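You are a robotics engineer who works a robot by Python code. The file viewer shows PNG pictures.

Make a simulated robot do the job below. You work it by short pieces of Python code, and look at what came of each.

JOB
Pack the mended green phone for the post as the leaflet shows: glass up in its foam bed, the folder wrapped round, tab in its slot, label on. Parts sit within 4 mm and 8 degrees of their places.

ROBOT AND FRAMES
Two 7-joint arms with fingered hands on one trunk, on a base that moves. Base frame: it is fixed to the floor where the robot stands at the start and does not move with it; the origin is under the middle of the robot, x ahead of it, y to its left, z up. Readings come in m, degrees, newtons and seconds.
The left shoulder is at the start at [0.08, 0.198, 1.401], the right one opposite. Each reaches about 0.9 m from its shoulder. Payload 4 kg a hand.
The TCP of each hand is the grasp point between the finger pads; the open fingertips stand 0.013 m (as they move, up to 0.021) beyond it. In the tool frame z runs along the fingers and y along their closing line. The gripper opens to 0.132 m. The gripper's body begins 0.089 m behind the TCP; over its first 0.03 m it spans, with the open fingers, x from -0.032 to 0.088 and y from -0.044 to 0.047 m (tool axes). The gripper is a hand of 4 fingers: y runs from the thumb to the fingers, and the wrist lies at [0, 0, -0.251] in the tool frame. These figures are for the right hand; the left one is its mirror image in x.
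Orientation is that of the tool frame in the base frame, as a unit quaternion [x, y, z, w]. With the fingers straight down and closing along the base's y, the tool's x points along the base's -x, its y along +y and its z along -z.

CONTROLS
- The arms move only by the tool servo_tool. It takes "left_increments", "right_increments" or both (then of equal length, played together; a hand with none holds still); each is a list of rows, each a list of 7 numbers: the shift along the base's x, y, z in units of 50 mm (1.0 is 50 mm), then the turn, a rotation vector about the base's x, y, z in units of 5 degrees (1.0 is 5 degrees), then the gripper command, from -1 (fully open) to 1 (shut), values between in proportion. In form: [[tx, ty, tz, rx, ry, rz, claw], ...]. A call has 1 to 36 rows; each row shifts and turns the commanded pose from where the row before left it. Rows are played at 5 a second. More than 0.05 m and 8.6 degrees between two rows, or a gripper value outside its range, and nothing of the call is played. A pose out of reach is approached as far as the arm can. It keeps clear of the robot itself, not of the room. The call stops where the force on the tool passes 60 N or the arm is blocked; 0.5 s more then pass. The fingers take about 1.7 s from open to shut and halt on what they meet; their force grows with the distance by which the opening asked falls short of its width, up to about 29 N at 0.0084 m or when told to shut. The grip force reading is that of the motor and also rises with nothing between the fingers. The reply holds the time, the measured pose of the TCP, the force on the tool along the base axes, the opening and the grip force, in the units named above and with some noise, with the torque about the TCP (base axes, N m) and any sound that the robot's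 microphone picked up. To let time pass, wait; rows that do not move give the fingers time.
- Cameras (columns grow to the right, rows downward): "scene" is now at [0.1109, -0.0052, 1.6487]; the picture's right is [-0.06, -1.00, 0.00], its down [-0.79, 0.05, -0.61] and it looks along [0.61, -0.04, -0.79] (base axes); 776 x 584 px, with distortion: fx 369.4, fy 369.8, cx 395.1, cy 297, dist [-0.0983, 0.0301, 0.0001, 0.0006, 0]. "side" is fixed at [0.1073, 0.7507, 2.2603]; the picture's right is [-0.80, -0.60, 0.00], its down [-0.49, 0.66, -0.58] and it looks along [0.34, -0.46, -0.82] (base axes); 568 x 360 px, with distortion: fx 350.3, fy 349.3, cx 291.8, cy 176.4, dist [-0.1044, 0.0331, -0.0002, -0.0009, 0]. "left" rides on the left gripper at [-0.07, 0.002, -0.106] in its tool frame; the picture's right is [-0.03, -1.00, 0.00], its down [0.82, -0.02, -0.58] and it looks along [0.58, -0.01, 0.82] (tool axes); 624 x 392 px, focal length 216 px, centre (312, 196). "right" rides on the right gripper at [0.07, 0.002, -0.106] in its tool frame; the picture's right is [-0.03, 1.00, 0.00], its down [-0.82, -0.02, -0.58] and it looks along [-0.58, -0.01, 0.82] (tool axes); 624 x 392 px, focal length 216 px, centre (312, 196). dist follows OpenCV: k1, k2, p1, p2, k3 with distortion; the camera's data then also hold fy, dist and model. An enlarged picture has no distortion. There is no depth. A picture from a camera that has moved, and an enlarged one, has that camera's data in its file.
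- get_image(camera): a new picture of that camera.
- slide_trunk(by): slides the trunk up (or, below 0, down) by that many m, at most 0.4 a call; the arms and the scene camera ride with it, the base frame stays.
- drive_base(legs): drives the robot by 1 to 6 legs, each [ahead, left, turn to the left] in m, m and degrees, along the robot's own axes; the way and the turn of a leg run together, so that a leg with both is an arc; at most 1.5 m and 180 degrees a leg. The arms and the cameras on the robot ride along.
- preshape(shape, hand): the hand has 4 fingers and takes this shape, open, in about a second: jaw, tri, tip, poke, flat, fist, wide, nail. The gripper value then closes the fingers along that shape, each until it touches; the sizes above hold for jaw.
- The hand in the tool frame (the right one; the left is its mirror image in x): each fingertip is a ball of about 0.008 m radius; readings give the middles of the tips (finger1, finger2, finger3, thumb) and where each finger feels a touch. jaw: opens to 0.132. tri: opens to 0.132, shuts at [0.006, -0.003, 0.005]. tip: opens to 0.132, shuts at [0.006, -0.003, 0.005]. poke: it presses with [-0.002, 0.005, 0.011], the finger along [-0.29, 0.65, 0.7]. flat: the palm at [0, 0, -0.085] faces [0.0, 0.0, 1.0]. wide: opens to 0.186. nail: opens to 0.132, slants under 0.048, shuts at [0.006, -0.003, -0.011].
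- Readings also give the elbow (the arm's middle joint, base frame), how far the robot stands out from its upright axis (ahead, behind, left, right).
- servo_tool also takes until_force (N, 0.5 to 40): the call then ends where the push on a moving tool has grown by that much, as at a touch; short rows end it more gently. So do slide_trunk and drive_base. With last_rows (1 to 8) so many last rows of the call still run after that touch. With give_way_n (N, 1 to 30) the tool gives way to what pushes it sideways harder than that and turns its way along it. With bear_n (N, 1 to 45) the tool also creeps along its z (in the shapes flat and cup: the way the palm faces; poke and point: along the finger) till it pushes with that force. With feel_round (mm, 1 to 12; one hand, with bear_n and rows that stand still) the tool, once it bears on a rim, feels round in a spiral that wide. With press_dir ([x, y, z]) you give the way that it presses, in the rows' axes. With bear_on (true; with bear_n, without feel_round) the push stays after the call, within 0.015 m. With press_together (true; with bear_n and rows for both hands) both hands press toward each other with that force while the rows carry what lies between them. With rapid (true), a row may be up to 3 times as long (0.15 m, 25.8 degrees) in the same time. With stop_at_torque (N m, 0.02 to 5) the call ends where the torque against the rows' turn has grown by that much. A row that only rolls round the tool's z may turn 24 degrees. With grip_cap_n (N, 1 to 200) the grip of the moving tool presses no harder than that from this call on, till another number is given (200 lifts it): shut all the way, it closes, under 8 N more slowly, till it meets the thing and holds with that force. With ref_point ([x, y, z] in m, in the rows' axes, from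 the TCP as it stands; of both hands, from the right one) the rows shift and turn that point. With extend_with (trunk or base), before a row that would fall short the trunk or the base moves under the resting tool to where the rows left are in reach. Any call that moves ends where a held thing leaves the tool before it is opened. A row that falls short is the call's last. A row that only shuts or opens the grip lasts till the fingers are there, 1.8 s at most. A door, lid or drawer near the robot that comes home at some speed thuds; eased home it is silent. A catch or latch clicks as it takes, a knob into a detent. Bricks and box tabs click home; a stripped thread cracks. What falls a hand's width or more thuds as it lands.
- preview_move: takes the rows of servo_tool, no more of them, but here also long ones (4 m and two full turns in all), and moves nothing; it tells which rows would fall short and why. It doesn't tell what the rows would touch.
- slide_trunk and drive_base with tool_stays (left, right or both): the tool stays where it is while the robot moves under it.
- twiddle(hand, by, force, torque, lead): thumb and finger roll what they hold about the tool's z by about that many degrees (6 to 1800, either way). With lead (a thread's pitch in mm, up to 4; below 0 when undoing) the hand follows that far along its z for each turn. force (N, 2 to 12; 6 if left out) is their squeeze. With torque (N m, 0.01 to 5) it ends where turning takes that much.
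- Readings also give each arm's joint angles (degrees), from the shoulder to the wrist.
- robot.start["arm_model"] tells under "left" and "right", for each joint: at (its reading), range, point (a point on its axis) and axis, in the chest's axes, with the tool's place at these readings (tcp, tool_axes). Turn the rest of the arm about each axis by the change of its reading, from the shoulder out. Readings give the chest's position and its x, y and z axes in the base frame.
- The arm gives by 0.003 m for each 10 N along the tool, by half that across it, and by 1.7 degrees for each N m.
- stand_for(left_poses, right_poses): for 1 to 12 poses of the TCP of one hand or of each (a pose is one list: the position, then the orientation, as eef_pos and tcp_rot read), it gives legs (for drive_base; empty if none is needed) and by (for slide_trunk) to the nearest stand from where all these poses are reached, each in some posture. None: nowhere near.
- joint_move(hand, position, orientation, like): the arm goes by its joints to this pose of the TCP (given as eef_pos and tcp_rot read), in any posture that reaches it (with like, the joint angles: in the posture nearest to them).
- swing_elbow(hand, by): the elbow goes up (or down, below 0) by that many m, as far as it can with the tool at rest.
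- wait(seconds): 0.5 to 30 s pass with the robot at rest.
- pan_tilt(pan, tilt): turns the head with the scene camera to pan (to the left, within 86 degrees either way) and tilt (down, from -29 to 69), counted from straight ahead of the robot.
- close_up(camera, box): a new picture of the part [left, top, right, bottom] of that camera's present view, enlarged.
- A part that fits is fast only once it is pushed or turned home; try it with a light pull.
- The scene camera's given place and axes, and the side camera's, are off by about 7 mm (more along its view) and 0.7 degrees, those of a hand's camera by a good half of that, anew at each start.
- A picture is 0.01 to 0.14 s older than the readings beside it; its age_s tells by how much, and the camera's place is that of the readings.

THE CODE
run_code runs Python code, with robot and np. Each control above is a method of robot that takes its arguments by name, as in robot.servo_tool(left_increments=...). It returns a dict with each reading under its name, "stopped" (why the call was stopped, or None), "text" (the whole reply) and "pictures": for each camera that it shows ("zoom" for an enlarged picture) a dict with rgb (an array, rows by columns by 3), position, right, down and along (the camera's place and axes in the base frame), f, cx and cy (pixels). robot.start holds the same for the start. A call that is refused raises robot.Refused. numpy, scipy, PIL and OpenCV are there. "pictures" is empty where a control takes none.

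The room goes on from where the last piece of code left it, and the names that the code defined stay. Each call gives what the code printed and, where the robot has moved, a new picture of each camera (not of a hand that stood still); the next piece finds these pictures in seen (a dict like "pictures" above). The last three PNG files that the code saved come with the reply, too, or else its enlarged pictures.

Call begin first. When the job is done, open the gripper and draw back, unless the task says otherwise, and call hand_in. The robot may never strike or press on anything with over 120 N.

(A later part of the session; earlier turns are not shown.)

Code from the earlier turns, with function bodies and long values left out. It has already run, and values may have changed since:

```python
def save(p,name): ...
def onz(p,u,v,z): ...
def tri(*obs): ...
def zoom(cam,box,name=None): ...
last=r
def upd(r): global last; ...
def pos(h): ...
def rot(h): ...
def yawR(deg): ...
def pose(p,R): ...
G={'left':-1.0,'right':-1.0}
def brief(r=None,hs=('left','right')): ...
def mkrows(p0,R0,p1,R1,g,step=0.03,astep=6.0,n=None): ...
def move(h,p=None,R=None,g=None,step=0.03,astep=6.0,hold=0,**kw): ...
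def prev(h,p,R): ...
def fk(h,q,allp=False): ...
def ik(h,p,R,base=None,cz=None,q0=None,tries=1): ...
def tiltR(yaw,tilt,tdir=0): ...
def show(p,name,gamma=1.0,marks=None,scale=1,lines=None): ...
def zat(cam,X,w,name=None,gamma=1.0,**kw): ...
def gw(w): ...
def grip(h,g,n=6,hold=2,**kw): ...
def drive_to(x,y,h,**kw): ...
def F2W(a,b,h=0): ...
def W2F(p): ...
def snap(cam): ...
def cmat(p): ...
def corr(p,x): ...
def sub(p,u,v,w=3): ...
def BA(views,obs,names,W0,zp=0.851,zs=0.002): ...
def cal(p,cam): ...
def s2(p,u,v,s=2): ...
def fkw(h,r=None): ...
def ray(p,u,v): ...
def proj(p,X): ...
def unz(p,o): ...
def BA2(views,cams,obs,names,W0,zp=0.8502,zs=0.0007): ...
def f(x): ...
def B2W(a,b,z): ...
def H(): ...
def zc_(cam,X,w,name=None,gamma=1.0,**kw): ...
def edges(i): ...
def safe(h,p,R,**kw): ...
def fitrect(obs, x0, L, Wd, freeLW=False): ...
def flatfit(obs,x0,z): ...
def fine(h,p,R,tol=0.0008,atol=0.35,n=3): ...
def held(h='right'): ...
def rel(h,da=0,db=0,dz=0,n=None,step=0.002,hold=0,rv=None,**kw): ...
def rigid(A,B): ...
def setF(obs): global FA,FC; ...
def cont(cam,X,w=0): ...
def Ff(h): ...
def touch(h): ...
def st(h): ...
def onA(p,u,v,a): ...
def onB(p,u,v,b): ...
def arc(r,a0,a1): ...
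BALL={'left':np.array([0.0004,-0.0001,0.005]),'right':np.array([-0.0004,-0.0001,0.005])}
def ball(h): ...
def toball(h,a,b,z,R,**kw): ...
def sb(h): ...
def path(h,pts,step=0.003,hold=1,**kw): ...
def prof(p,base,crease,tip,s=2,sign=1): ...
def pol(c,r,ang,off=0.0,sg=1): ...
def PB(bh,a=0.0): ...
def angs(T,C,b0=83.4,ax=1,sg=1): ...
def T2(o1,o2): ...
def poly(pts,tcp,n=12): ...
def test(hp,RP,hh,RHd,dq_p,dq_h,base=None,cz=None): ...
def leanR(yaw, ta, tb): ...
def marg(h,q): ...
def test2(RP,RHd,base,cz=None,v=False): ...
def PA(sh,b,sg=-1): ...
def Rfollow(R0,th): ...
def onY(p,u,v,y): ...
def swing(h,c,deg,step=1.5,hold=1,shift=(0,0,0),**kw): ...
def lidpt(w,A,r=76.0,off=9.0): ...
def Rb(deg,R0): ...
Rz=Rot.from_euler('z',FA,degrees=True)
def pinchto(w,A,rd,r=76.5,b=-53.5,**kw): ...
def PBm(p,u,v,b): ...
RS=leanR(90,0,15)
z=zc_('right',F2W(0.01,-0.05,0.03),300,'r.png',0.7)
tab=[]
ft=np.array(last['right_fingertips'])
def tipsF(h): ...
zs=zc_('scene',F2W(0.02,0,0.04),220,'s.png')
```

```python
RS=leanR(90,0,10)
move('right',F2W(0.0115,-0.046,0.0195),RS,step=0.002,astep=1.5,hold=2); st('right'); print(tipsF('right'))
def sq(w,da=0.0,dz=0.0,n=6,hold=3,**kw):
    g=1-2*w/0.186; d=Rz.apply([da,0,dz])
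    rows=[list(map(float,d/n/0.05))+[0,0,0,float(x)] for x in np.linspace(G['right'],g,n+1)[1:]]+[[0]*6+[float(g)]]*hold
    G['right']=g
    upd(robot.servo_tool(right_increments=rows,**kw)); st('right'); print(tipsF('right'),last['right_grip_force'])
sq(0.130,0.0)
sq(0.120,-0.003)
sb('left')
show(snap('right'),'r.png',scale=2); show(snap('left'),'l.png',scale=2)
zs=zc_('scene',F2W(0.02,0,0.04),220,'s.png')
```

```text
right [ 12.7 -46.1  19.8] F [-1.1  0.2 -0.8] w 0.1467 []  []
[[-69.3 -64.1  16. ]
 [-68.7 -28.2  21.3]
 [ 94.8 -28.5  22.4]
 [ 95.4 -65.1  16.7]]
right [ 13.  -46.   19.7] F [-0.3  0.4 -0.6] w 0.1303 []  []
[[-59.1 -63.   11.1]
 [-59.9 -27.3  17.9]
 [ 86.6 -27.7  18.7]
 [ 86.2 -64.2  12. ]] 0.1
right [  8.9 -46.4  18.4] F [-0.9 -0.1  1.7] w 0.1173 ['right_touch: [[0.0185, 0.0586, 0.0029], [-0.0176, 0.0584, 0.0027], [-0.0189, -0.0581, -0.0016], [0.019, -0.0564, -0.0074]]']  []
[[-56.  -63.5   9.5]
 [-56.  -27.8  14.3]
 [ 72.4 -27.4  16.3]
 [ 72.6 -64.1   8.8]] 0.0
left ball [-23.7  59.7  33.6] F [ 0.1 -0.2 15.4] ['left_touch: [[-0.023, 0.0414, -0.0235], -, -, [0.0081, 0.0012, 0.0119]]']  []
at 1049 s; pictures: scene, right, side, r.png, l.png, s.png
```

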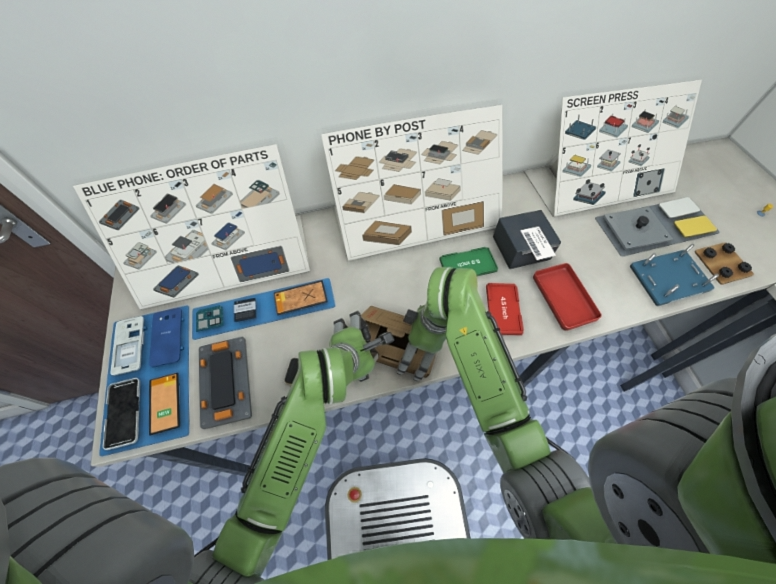

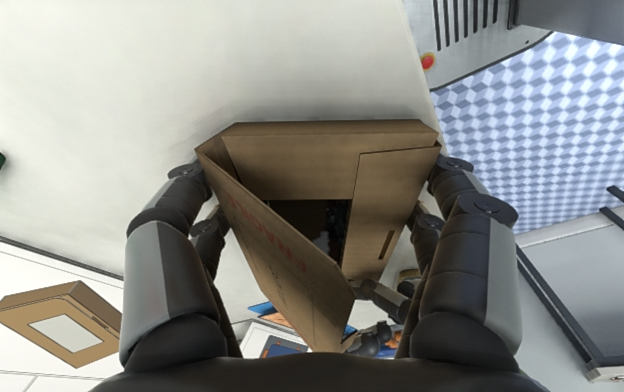

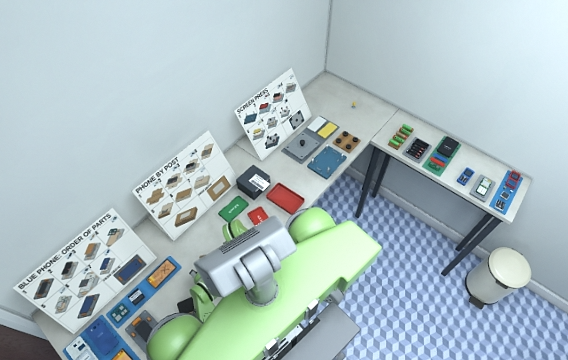

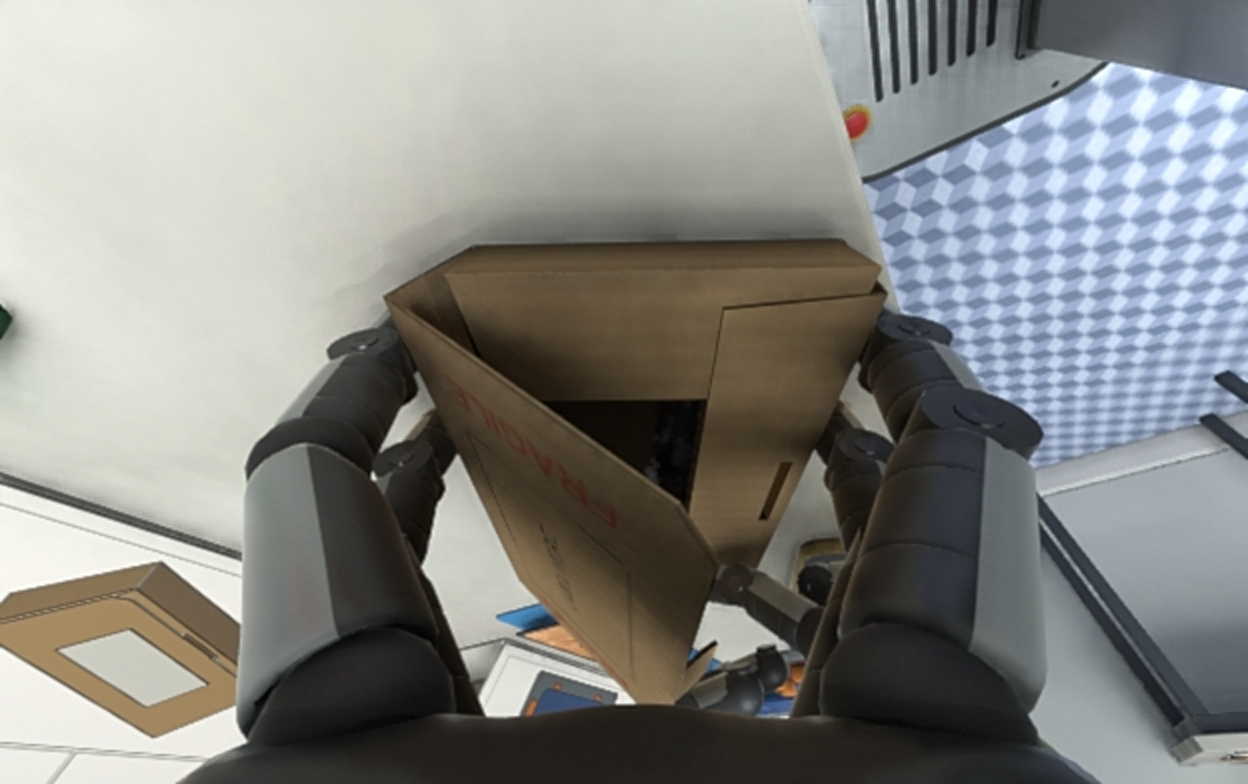

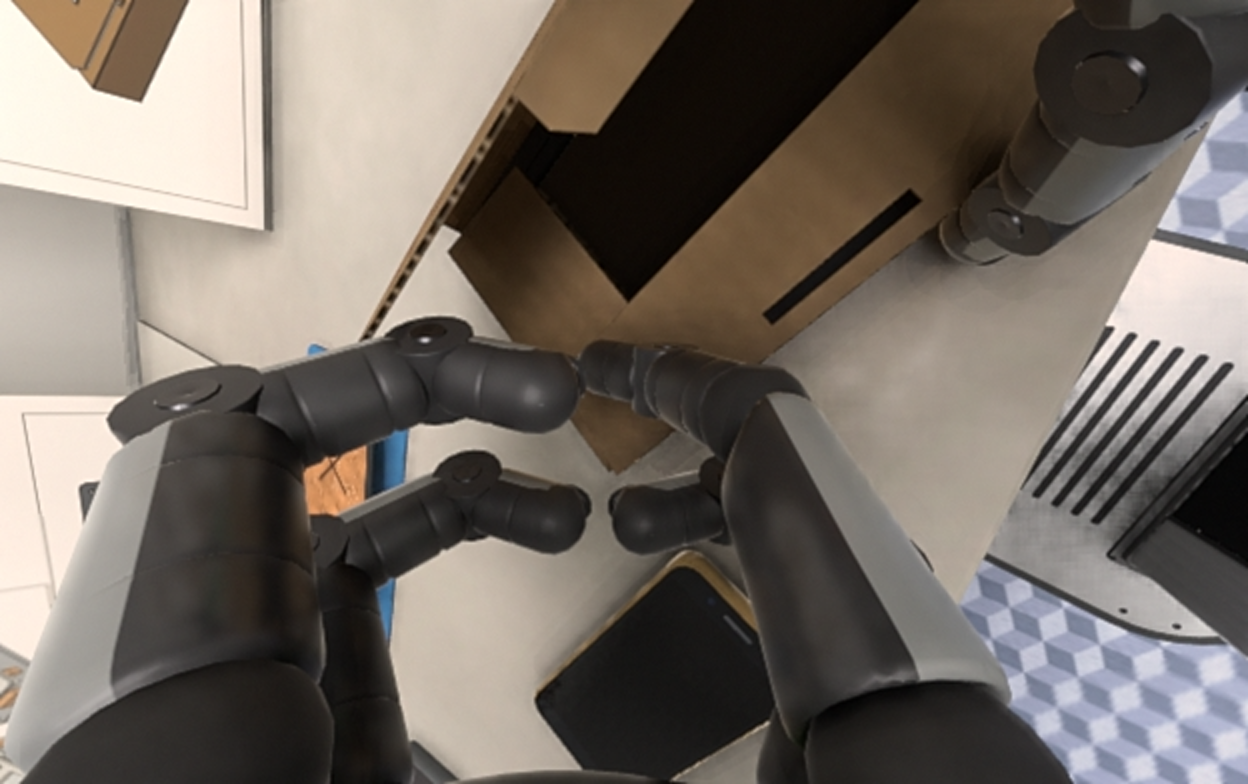

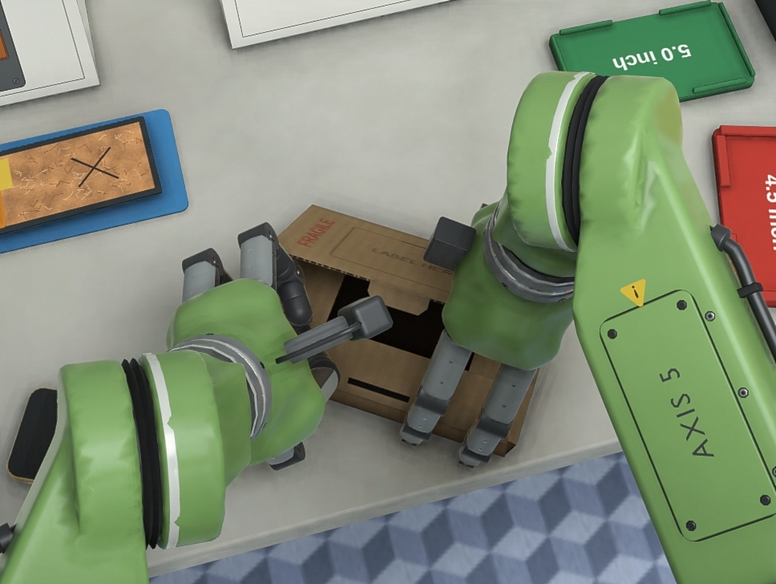

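```python
rel('left',-0.002,0,0.006,step=0.0015,hold=1); sb('left')
rel('left',-0.008,0,0.010,step=0.002,hold=1); sb('left')
rel('left',-0.045,0,0.022,step=0.004,hold=2); sb('left'); st('right'); print(tipsF('right'))
show(snap('right'),'r.png',scale=2); show(snap('left'),'l.png',scale=2)
zs=zc_('scene',F2W(0.02,0,0.04),220,'s.png')
```

```text
left ball [-23.8  59.1  37. ] F [3.4 0.5 8.8] ['left_touch: [[-0.0226, 0.0414, -0.024], -, -, [0.0073, -0.001, 0.0129]]']  []
left ball [-34.1  59.1  41.3] F [-0.9  1.2  1.3] ['left_touch: [-, -, -, [0.0026, -0.0091, 0.0147]]']  []
left ball [-79.8  59.8  63.1] F [ 0.1 -0.1  0.9] []  []
right [  9.6 -45.7  17.7] F [-0.6  0.5  0. ] w 0.118 ['right_touch: [[0.0182, 0.0554, 0.0072], [-0.0184, 0.0564, 0.0068], [-0.0191, -0.0555, -0.0041], [0.0185, -0.0558, -0.0111]]']  []
[[-53.5 -62.8   8. ]
 [-54.  -26.7  14.1]
 [ 71.2 -26.5  13.9]
 [ 74.5 -63.2   7.2]]
at 1056 s; pictures: scene, left, side, r.png, l.png, s.png
```

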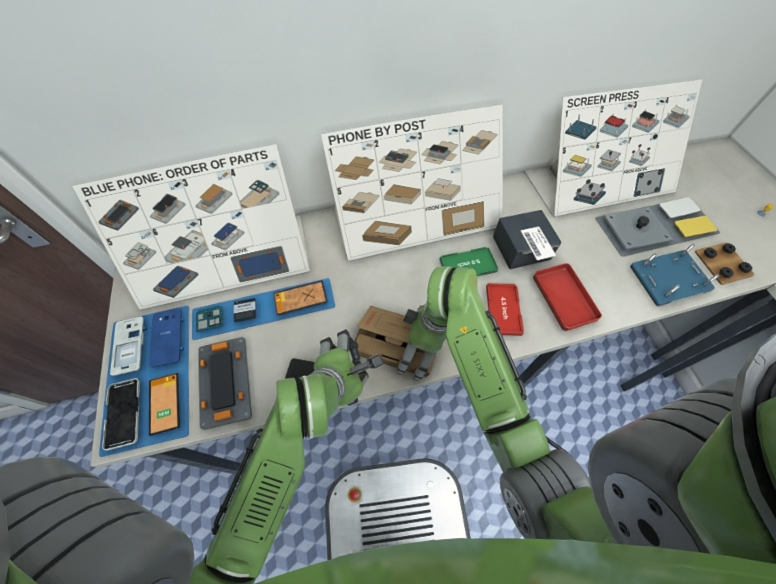

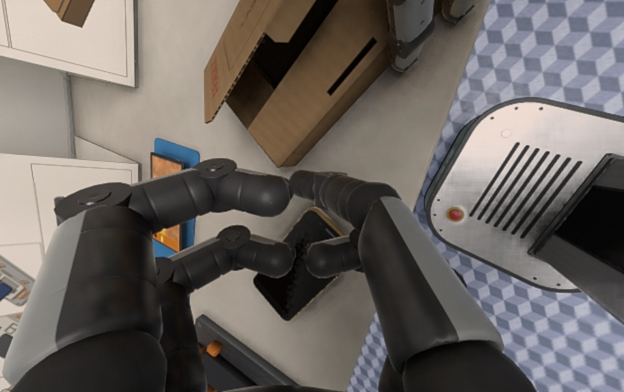

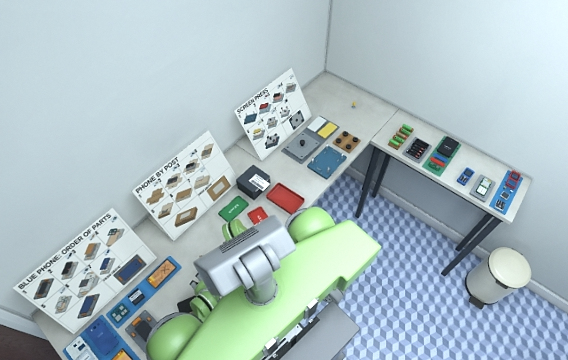

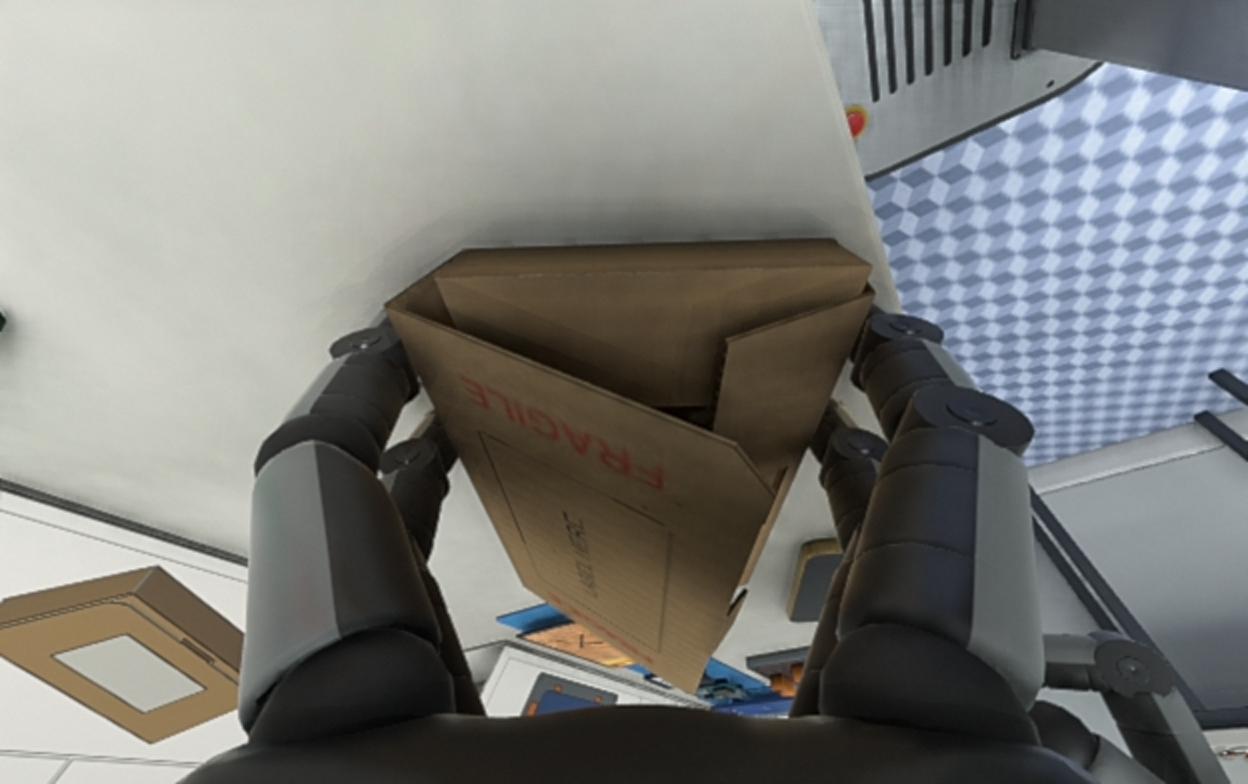

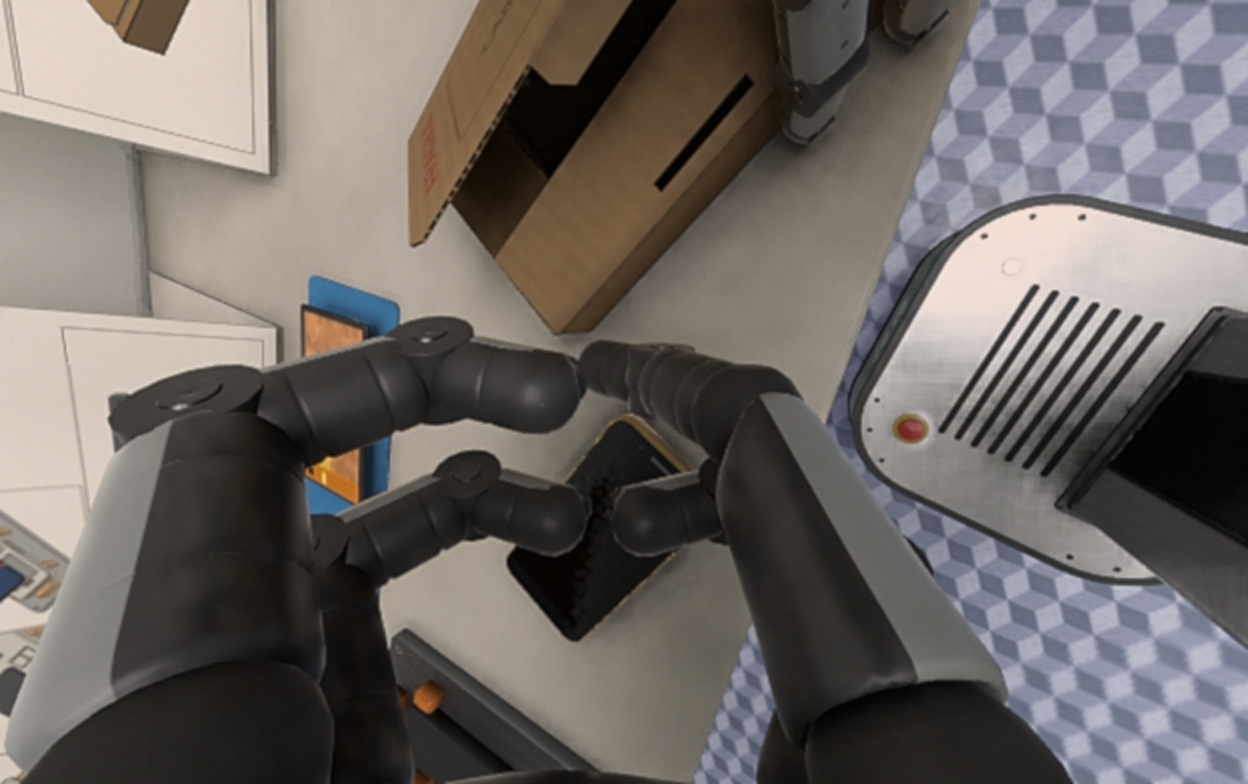

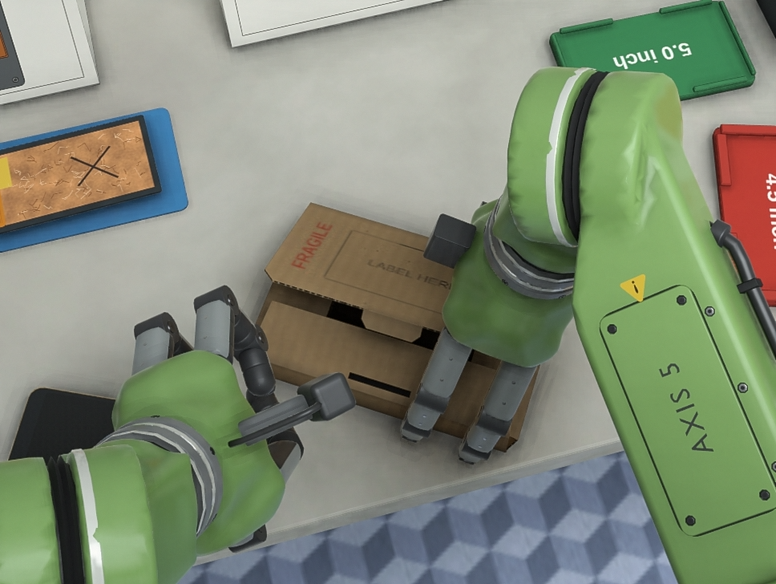

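```python
sq(0.113,0.0,0.003,n=5)
sq(0.107,0.0,0.002,n=5)
show(snap('right'),'r.png',scale=2)
z2=zc_('left',F2W(-0.025,0.0,0.04),200,'l.png',0.7)
zs=zc_('scene',F2W(0.0,0,0.03),150,'s.png')
```

```text
right [  8.4 -45.2  22.2] F [ 0.4  0.9 -1. ] w 0.1129 ['right_touch: [-, [-0.0196, 0.0566, 0.0009], [-0.019, -0.0582, -0.0007], [0.0171, -0.0577, -0.0077]]']  []
[[-55.5 -62.8  13.8]
 [-55.6 -26.9  20.9]
 [ 72.9 -27.3  20.6]
 [ 72.3 -61.6  14.2]] 0.1
right [  7.3 -45.3  23.8] F [ 0.2 -0.1 -0.4] w 0.103 ['right_touch: [[0.0191, 0.0494, 0.0076], [-0.0174, 0.0495, 0.0075], [-0.018, -0.0516, 0.006], [0.0185, -0.051, 0.0031]]']  []
[[-49.9 -61.5  13.8]
 [-49.4 -26.1  20.8]
 [ 65.5 -26.3  21.6]
 [ 65.3 -62.6  15.6]] 0.0
at 1062 s; pictures: scene, right, side, r.png, l.png, s.png
```

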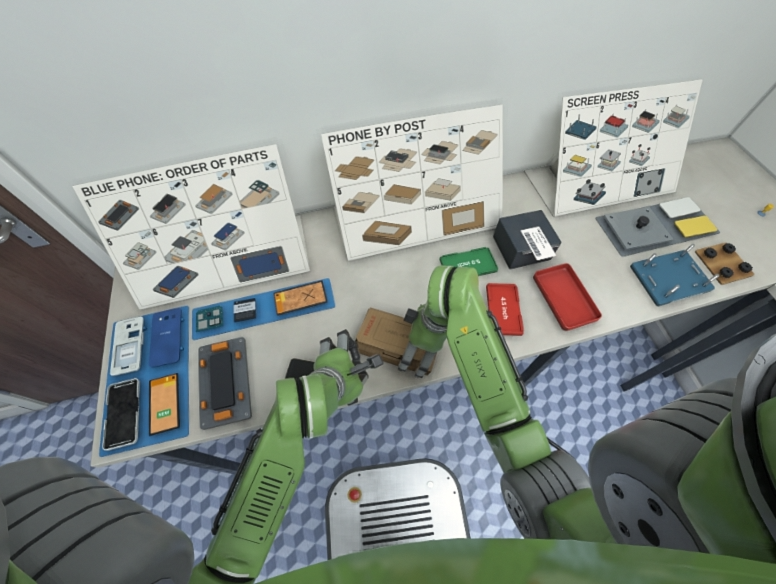

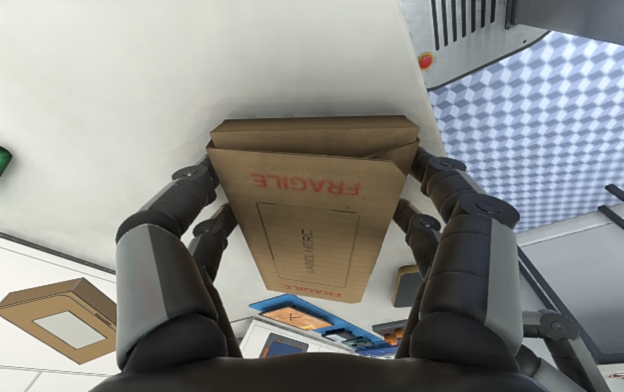

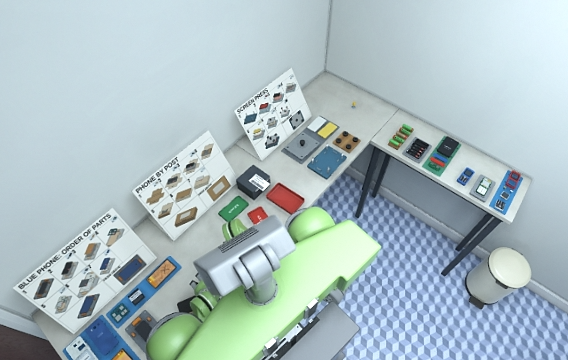

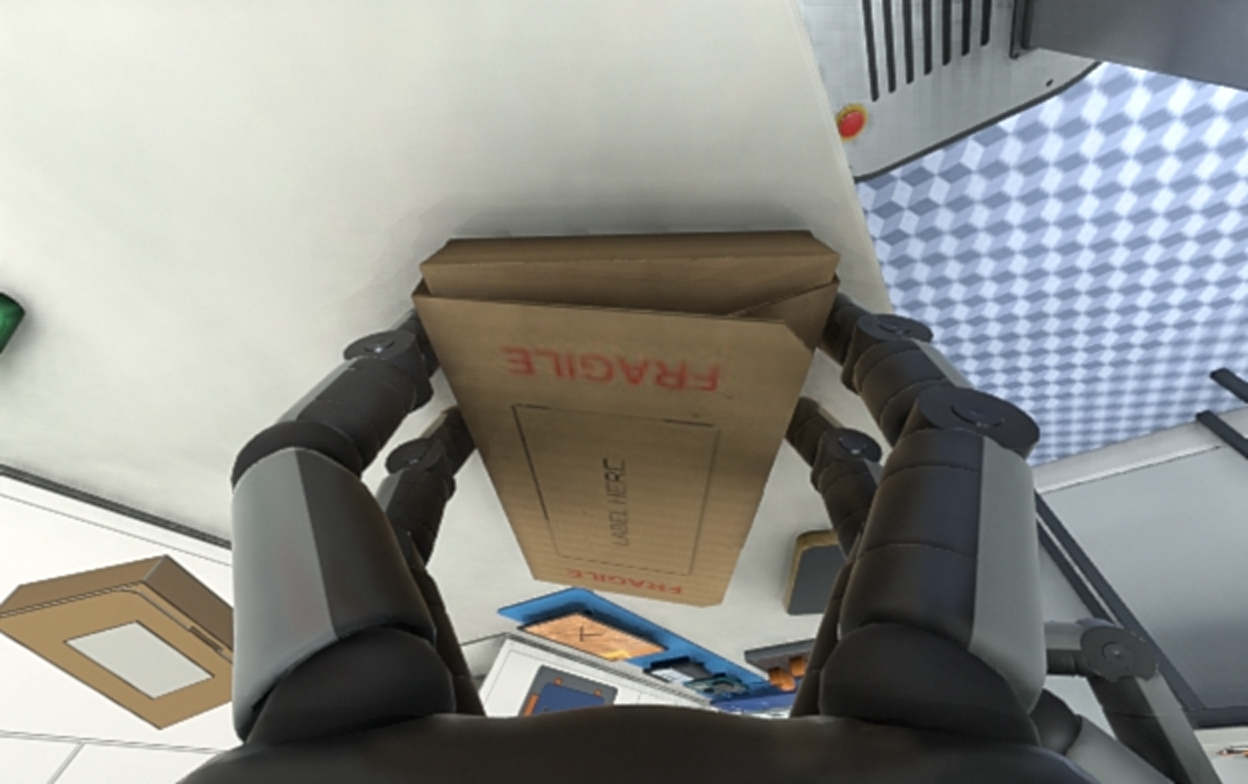

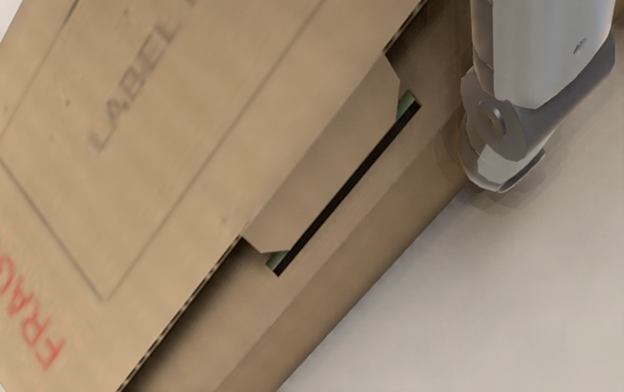

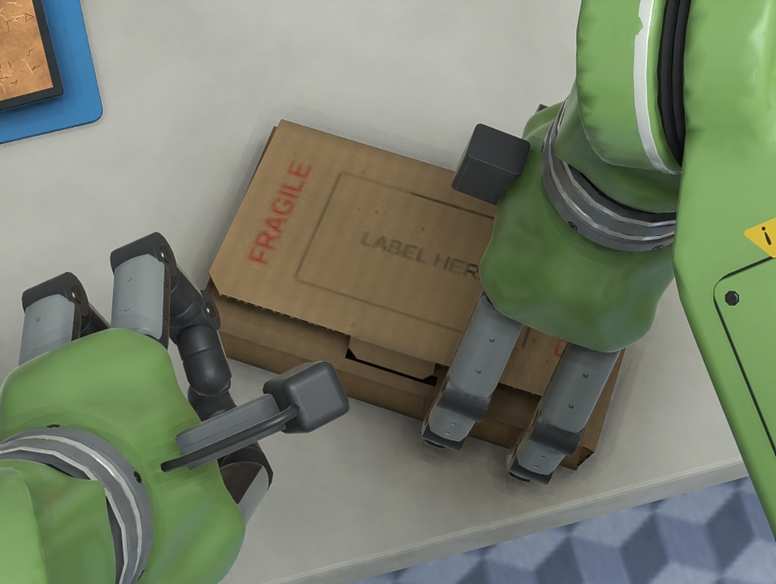

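```python
FC=F2W(0.008,0,0); print(FC)
z2=zc_('left',F2W(-0.043,0.0,0.03),90,'l.png',0.6)
zs=zc_('scene',F2W(-0.043,0,0.03),50,'s.png',0.6)
```

```text
[0.6609 0.4971 0.85  ]
at 1062 s; pictures: l.png, s.png
```

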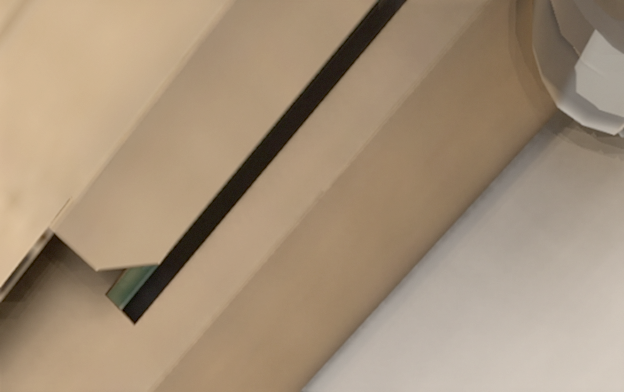

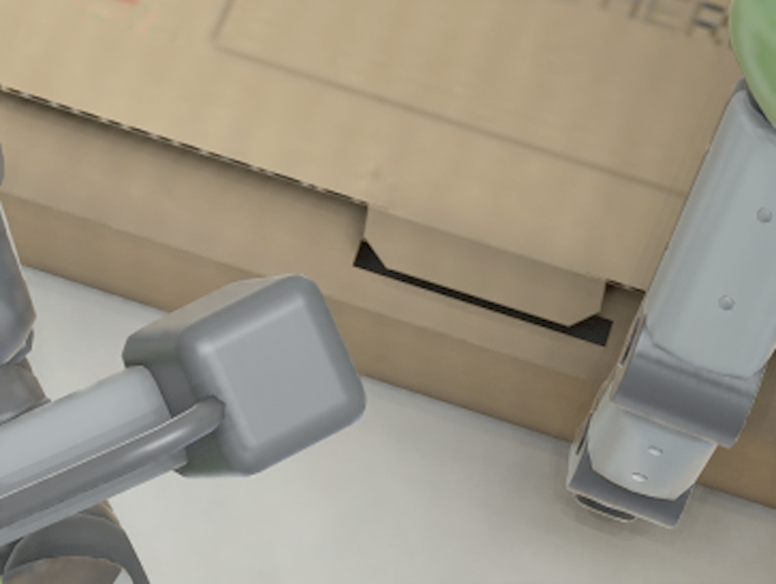

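```python
FC[2]=0.851
rel('right',0,0,-0.001,hold=1); st('right')
path('left',[(-0.06,0.05,0.066),(-0.030,0.045,0.062)],step=0.005,hold=2); sb('left')
path('left',[(-0.030,0.045,0.034)],step=0.0015,hold=2,until_force=4); sb('left'); print(last['text'])
z2=zc_('left',F2W(-0.043,0.0,0.03),130,'l.png',0.6)
zs=zc_('scene',F2W(-0.02,0,0.03),130,'s.png',0.7)
```

```text
right [  0.2 -46.1  24. ] F [-0.1  0.3 -0.9] w 0.1022 ['right_touch: [[0.0182, 0.0494, 0.0072], [-0.0182, 0.0487, 0.0062], [-0.0182, -0.0517, 0.0057], -]']  []
left ball [-29.   44.8  62. ] F [-0.5 -0.2 -0.9] []  []
left ball [-29.1  45.2  38.2] F [0.8 0.2 3.9] ['left_touch: [-, -, -, [0.0073, -0.0001, 0.0116]]'] stopped in row 19 (left hand): the force on the tool changed []
t: 1070.2
left_eef_pos: [0.6615, 0.5525, 0.8919]
left_tcp_rot: [0.652, 0.695, 0.039, 0.301]
left_force: [0.8, -0.3, 3.9]
left_moment: [0.06, 0.04, 0.02]
left_grip_width: 0.0
left_grip_force: 0.1
left_shape: poke
left_fingertips: [[-0.0184, 0.0114, -0.0322], [0.0178, 0.0113, -0.0332], [0.0181, -0.0114, -0.0328], [0.0001, -0.0003, 0.006]]
left_touch: [-, -, -, [0.0073, -0.0001, 0.0116]]
left_joint angles: [-33.1, -33.4, 28.8, 108.3, 152.2, 81.2, -155.9]
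left_elbow: [0.3207, 0.8474, 1.0611]
right_eef_pos: [0.6336, 0.4596, 0.8742]
right_tcp_rot: [-0.452, 0.888, 0.038, 0.078]
right_force: [1.0, -0.5, 0.7]
right_moment: [-0.04, 0.0, -0.03]
right_grip_width: 0.103
right_grip_force: 0.1
right_shape: wide
right_fingertips: [[0.0181, 0.056, 0.0076], [-0.0173, 0.0559, 0.0068], [-0.0177, -0.0575, 0.0069], [0.0176, -0.0587, 0.007]]
right_touch: [[0.0177, 0.0498, 0.0069], [-0.0178, 0.0487, 0.0071], [-0.0181, -0.0513, 0.0072], [0.0182, -0.0518, 0.0056]]
right_joint angles: [-13.1, -32.6, 53.0, 83.3, 146.7, 120.0, -0.7]
right_elbow: [0.302, 0.4082, 1.087]
left joints allow a turn about the tool's z of: [10.0, -330.0]
trunk travel left (down, up): [-0.78, 0.06]
robot x, y, heading: [0.2586, 0.6142, -10.2]
stands out: [0.475, 0.275, 0.328, 0.283]
chest position: [0.2586, 0.6179, 1.3706]
chest axes: [[0.9842, -0.1772, -0.0002], [0.1772, 0.9842, 0.0], [0.0002, -0.0001, 1.0]]
head pan, tilt: [-7.9, 60.0]
stopped in row 19 (left hand): the force on the tool changed by as much as was asked; the commanded pose now lies on the row's line, as far along as the tool got
at 1070 s; pictures: scene, left, side, l.png, s.png
```

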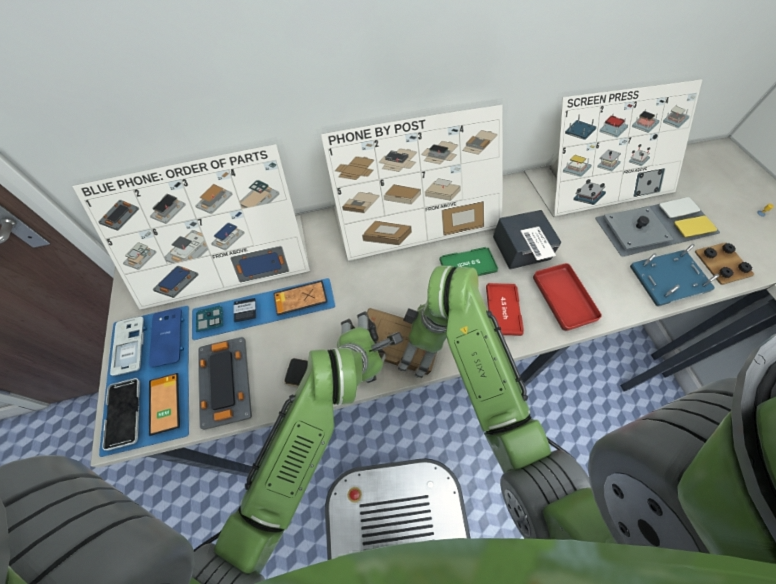

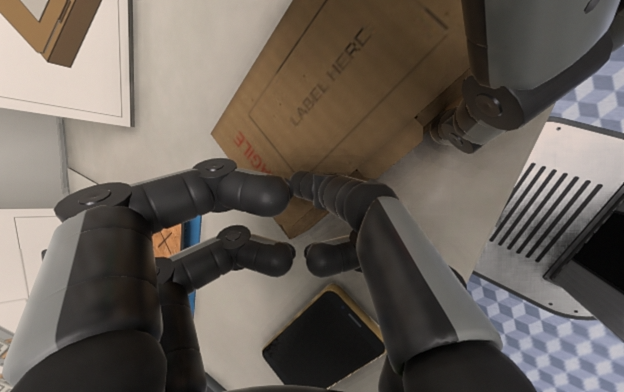

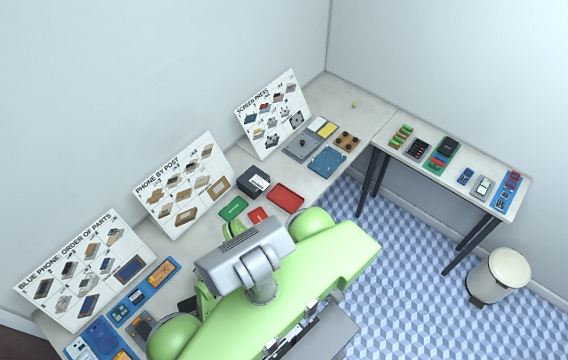

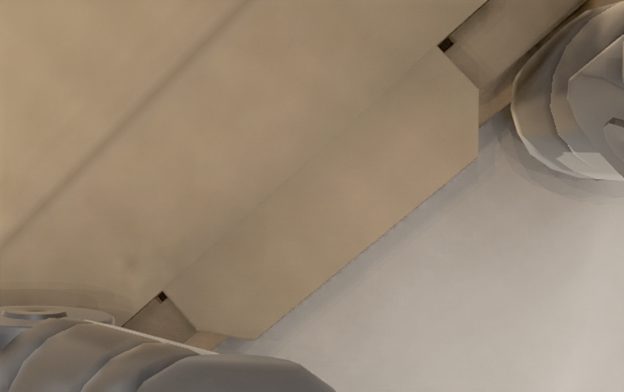

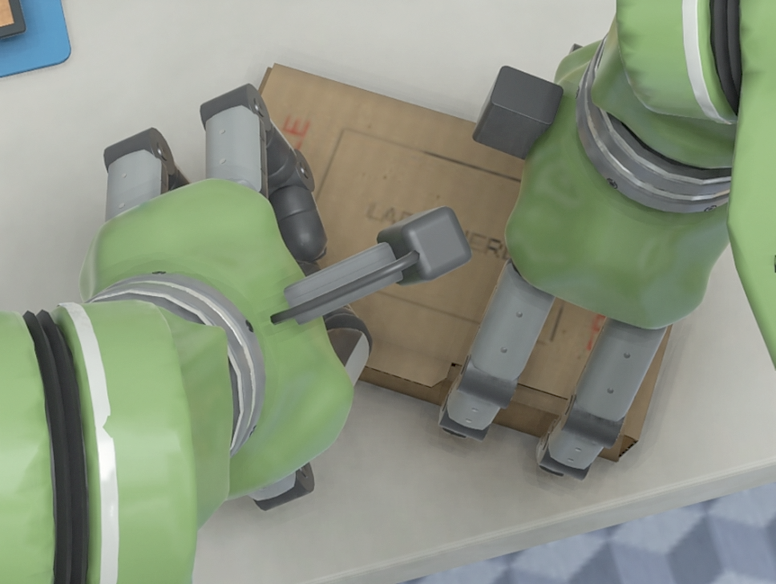

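```python
path('left',[(-0.030,0.045,0.062),(-0.075,0.05,0.066)],step=0.004,hold=3); sb('left'); st('right'); print(tipsF('right'))
z2=zc_('left',F2W(-0.043,0.0,0.03),110,'l.png',0.6)
zs=zc_('scene',F2W(-0.043,0,0.03),50,'s.png',0.6)
zr=zc_('right',F2W(-0.03,-0.04,0.03),200,'r.png',0.6)
```

```text
left ball [-74.   49.6  64.3] F [ 0.3  0.5 -0.5] []  []
right [  0.2 -46.1  23.9] F [0.  0.  0.9] w 0.1014 ['right_touch: [[0.0179, 0.0496, 0.0068], [-0.018, 0.0489, 0.0075], [-0.0182, -0.0508, 0.0073], [0.0193, -0.0512, 0.0062]]']  []
[[-55.8 -62.8  13.3]
 [-56.2 -27.4  20.2]
 [ 56.7 -27.9  20.8]
 [ 56.8 -64.3  15.5]]
at 1075 s; pictures: scene, left, side, l.png, s.png, r.png
```

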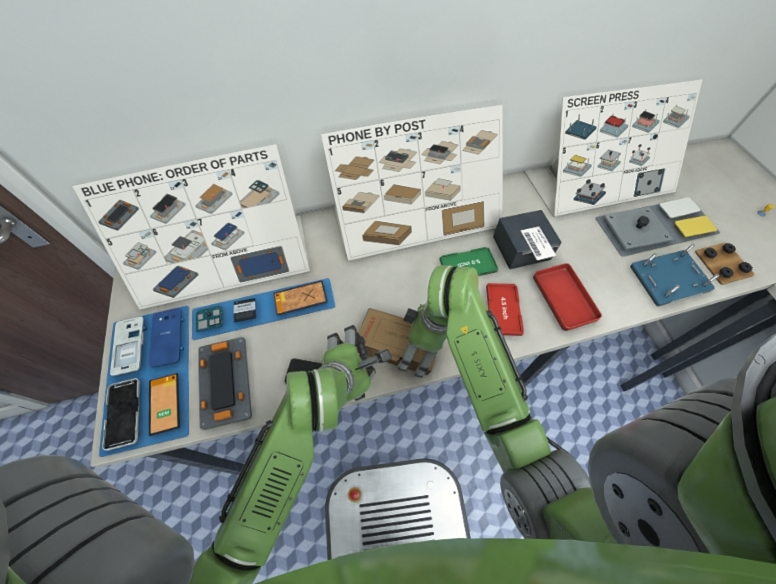

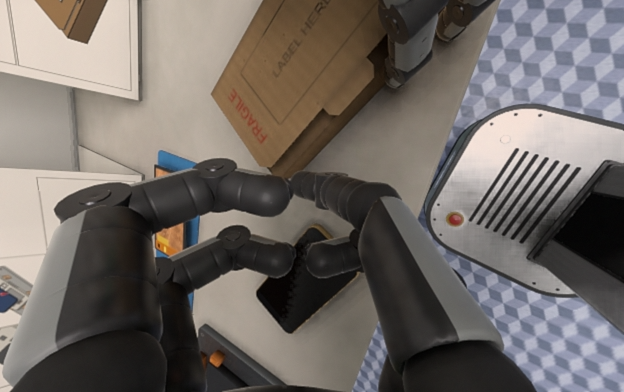

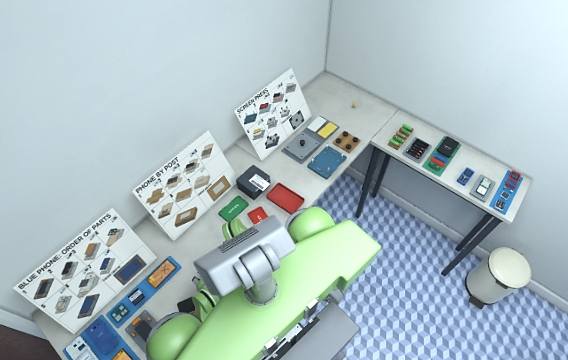

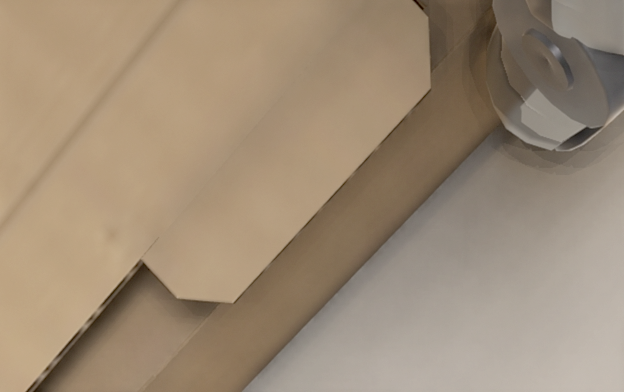

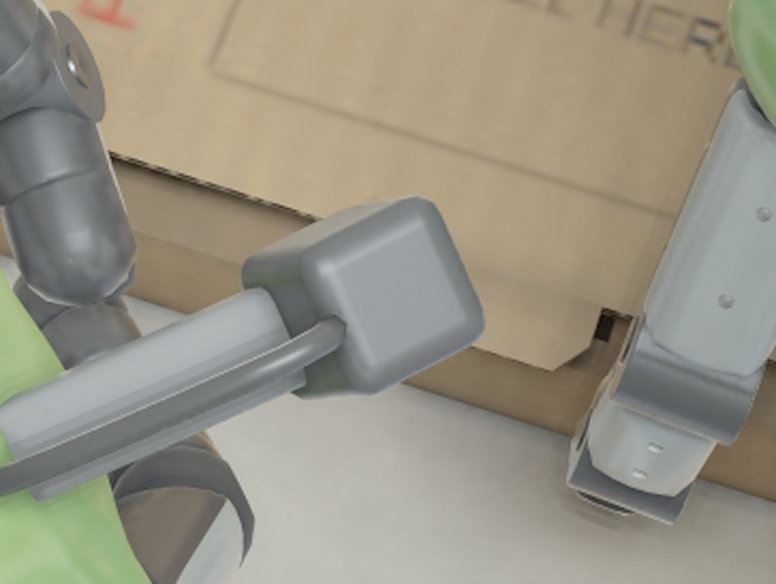

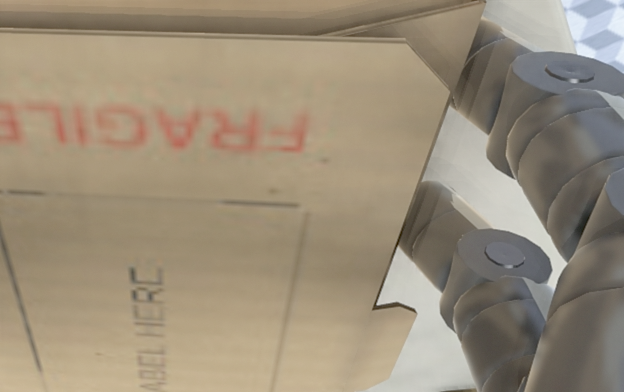

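```python
root=T2((zr,374,308),(zs,601,308)); tip=T2((zr,417,313),(zs,553,370)); sh=T2((zr,400,305),(zs,590,345))
print(root,sh,tip)
d=tip[0]-root[0]; print(np.degrees(np.arctan2(d[2],d[0]))%360)
print('left root',onB(z2,141,260,0.0182)*1000,'left tip',onB(z2,232,303,0.0147)*1000)
print(BALL)
```

```text
(array([-42.2, -19.2,  37.7]), [0.0003, 0.0003]) (array([-47.7, -19.4,  37.1]), [0.0002, 0.0002]) (array([-52.5, -15.3,  36.4]), [0.0, 0.0])
187.19347005529556
left root [-37.2162  18.2     30.5359] left tip [-46.2198  14.7     22.4832]
{'left': array([-0.0002,  0.0001,  0.0047]), 'right': array([-0.0001, -0.0003,  0.005 ])}
at 1075 s; pictures: none, as the robot has not moved
```

```python
path('left',[(-0.10,0.07,0.10)],step=0.008,hold=1); sb('left')
sq(0.117,0.005,0.0,n=6,hold=4)
for yaw,ta,tb in [(90,0,-20),(90,0,-15),(90,10,-20)]:
    print(yaw,ta,tb,prev('left',F2W(0.015,0.025,0.07),leanR(yaw,ta,tb))[:400])
zs=zc_('scene',F2W(-0.0,0,0.04),150,'s.png',0.7)
show(snap('right'),'r.png',scale=2)
```

```text
left ball [-100.    71.   100.1] F [-0.2  0.7 -0.6] []  []
right [  6.1 -45.7  23. ] F [-0.3 -0.5 -0.3] w 0.1126 ['right_touch: [-, [-0.0191, 0.0543, 0.0035], -, [0.0185, -0.055, -0.0084]]']  []
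[[-55.  -62.6  13.2]
 [-54.3 -27.1  18.8]
 [ 68.4 -26.7  19.9]
 [ 68.5 -62.2  12.7]] 0.0
90 0 -20 every row is in reach
left fingertips at the last pose, as now bent (base frame): [[0.695, 0.537, 0.945], [0.675, 0.509, 0.957], [0.693, 0.496, 0.957], [0.686, 0.506, 0.915]]
90 0 -15 every row is in reach
left fingertips at the last pose, as now bent (base frame): [[0.693, 0.535, 0.947], [0.673, 0.507, 0.956], [0.691, 0.494, 0.957], [0.686, 0.506, 0.915]]
90 10 -20 every row is in reach
left fingertips at the last pose, as now bent (base frame): [[0.691, 0.539, 0.943], [0.67, 0.512, 0.955], [0.688, 0.5, 0.958], [0.687, 0.505, 0.915]]
at 1104 s; pictures: scene, right, left, side, s.png, r.png
```

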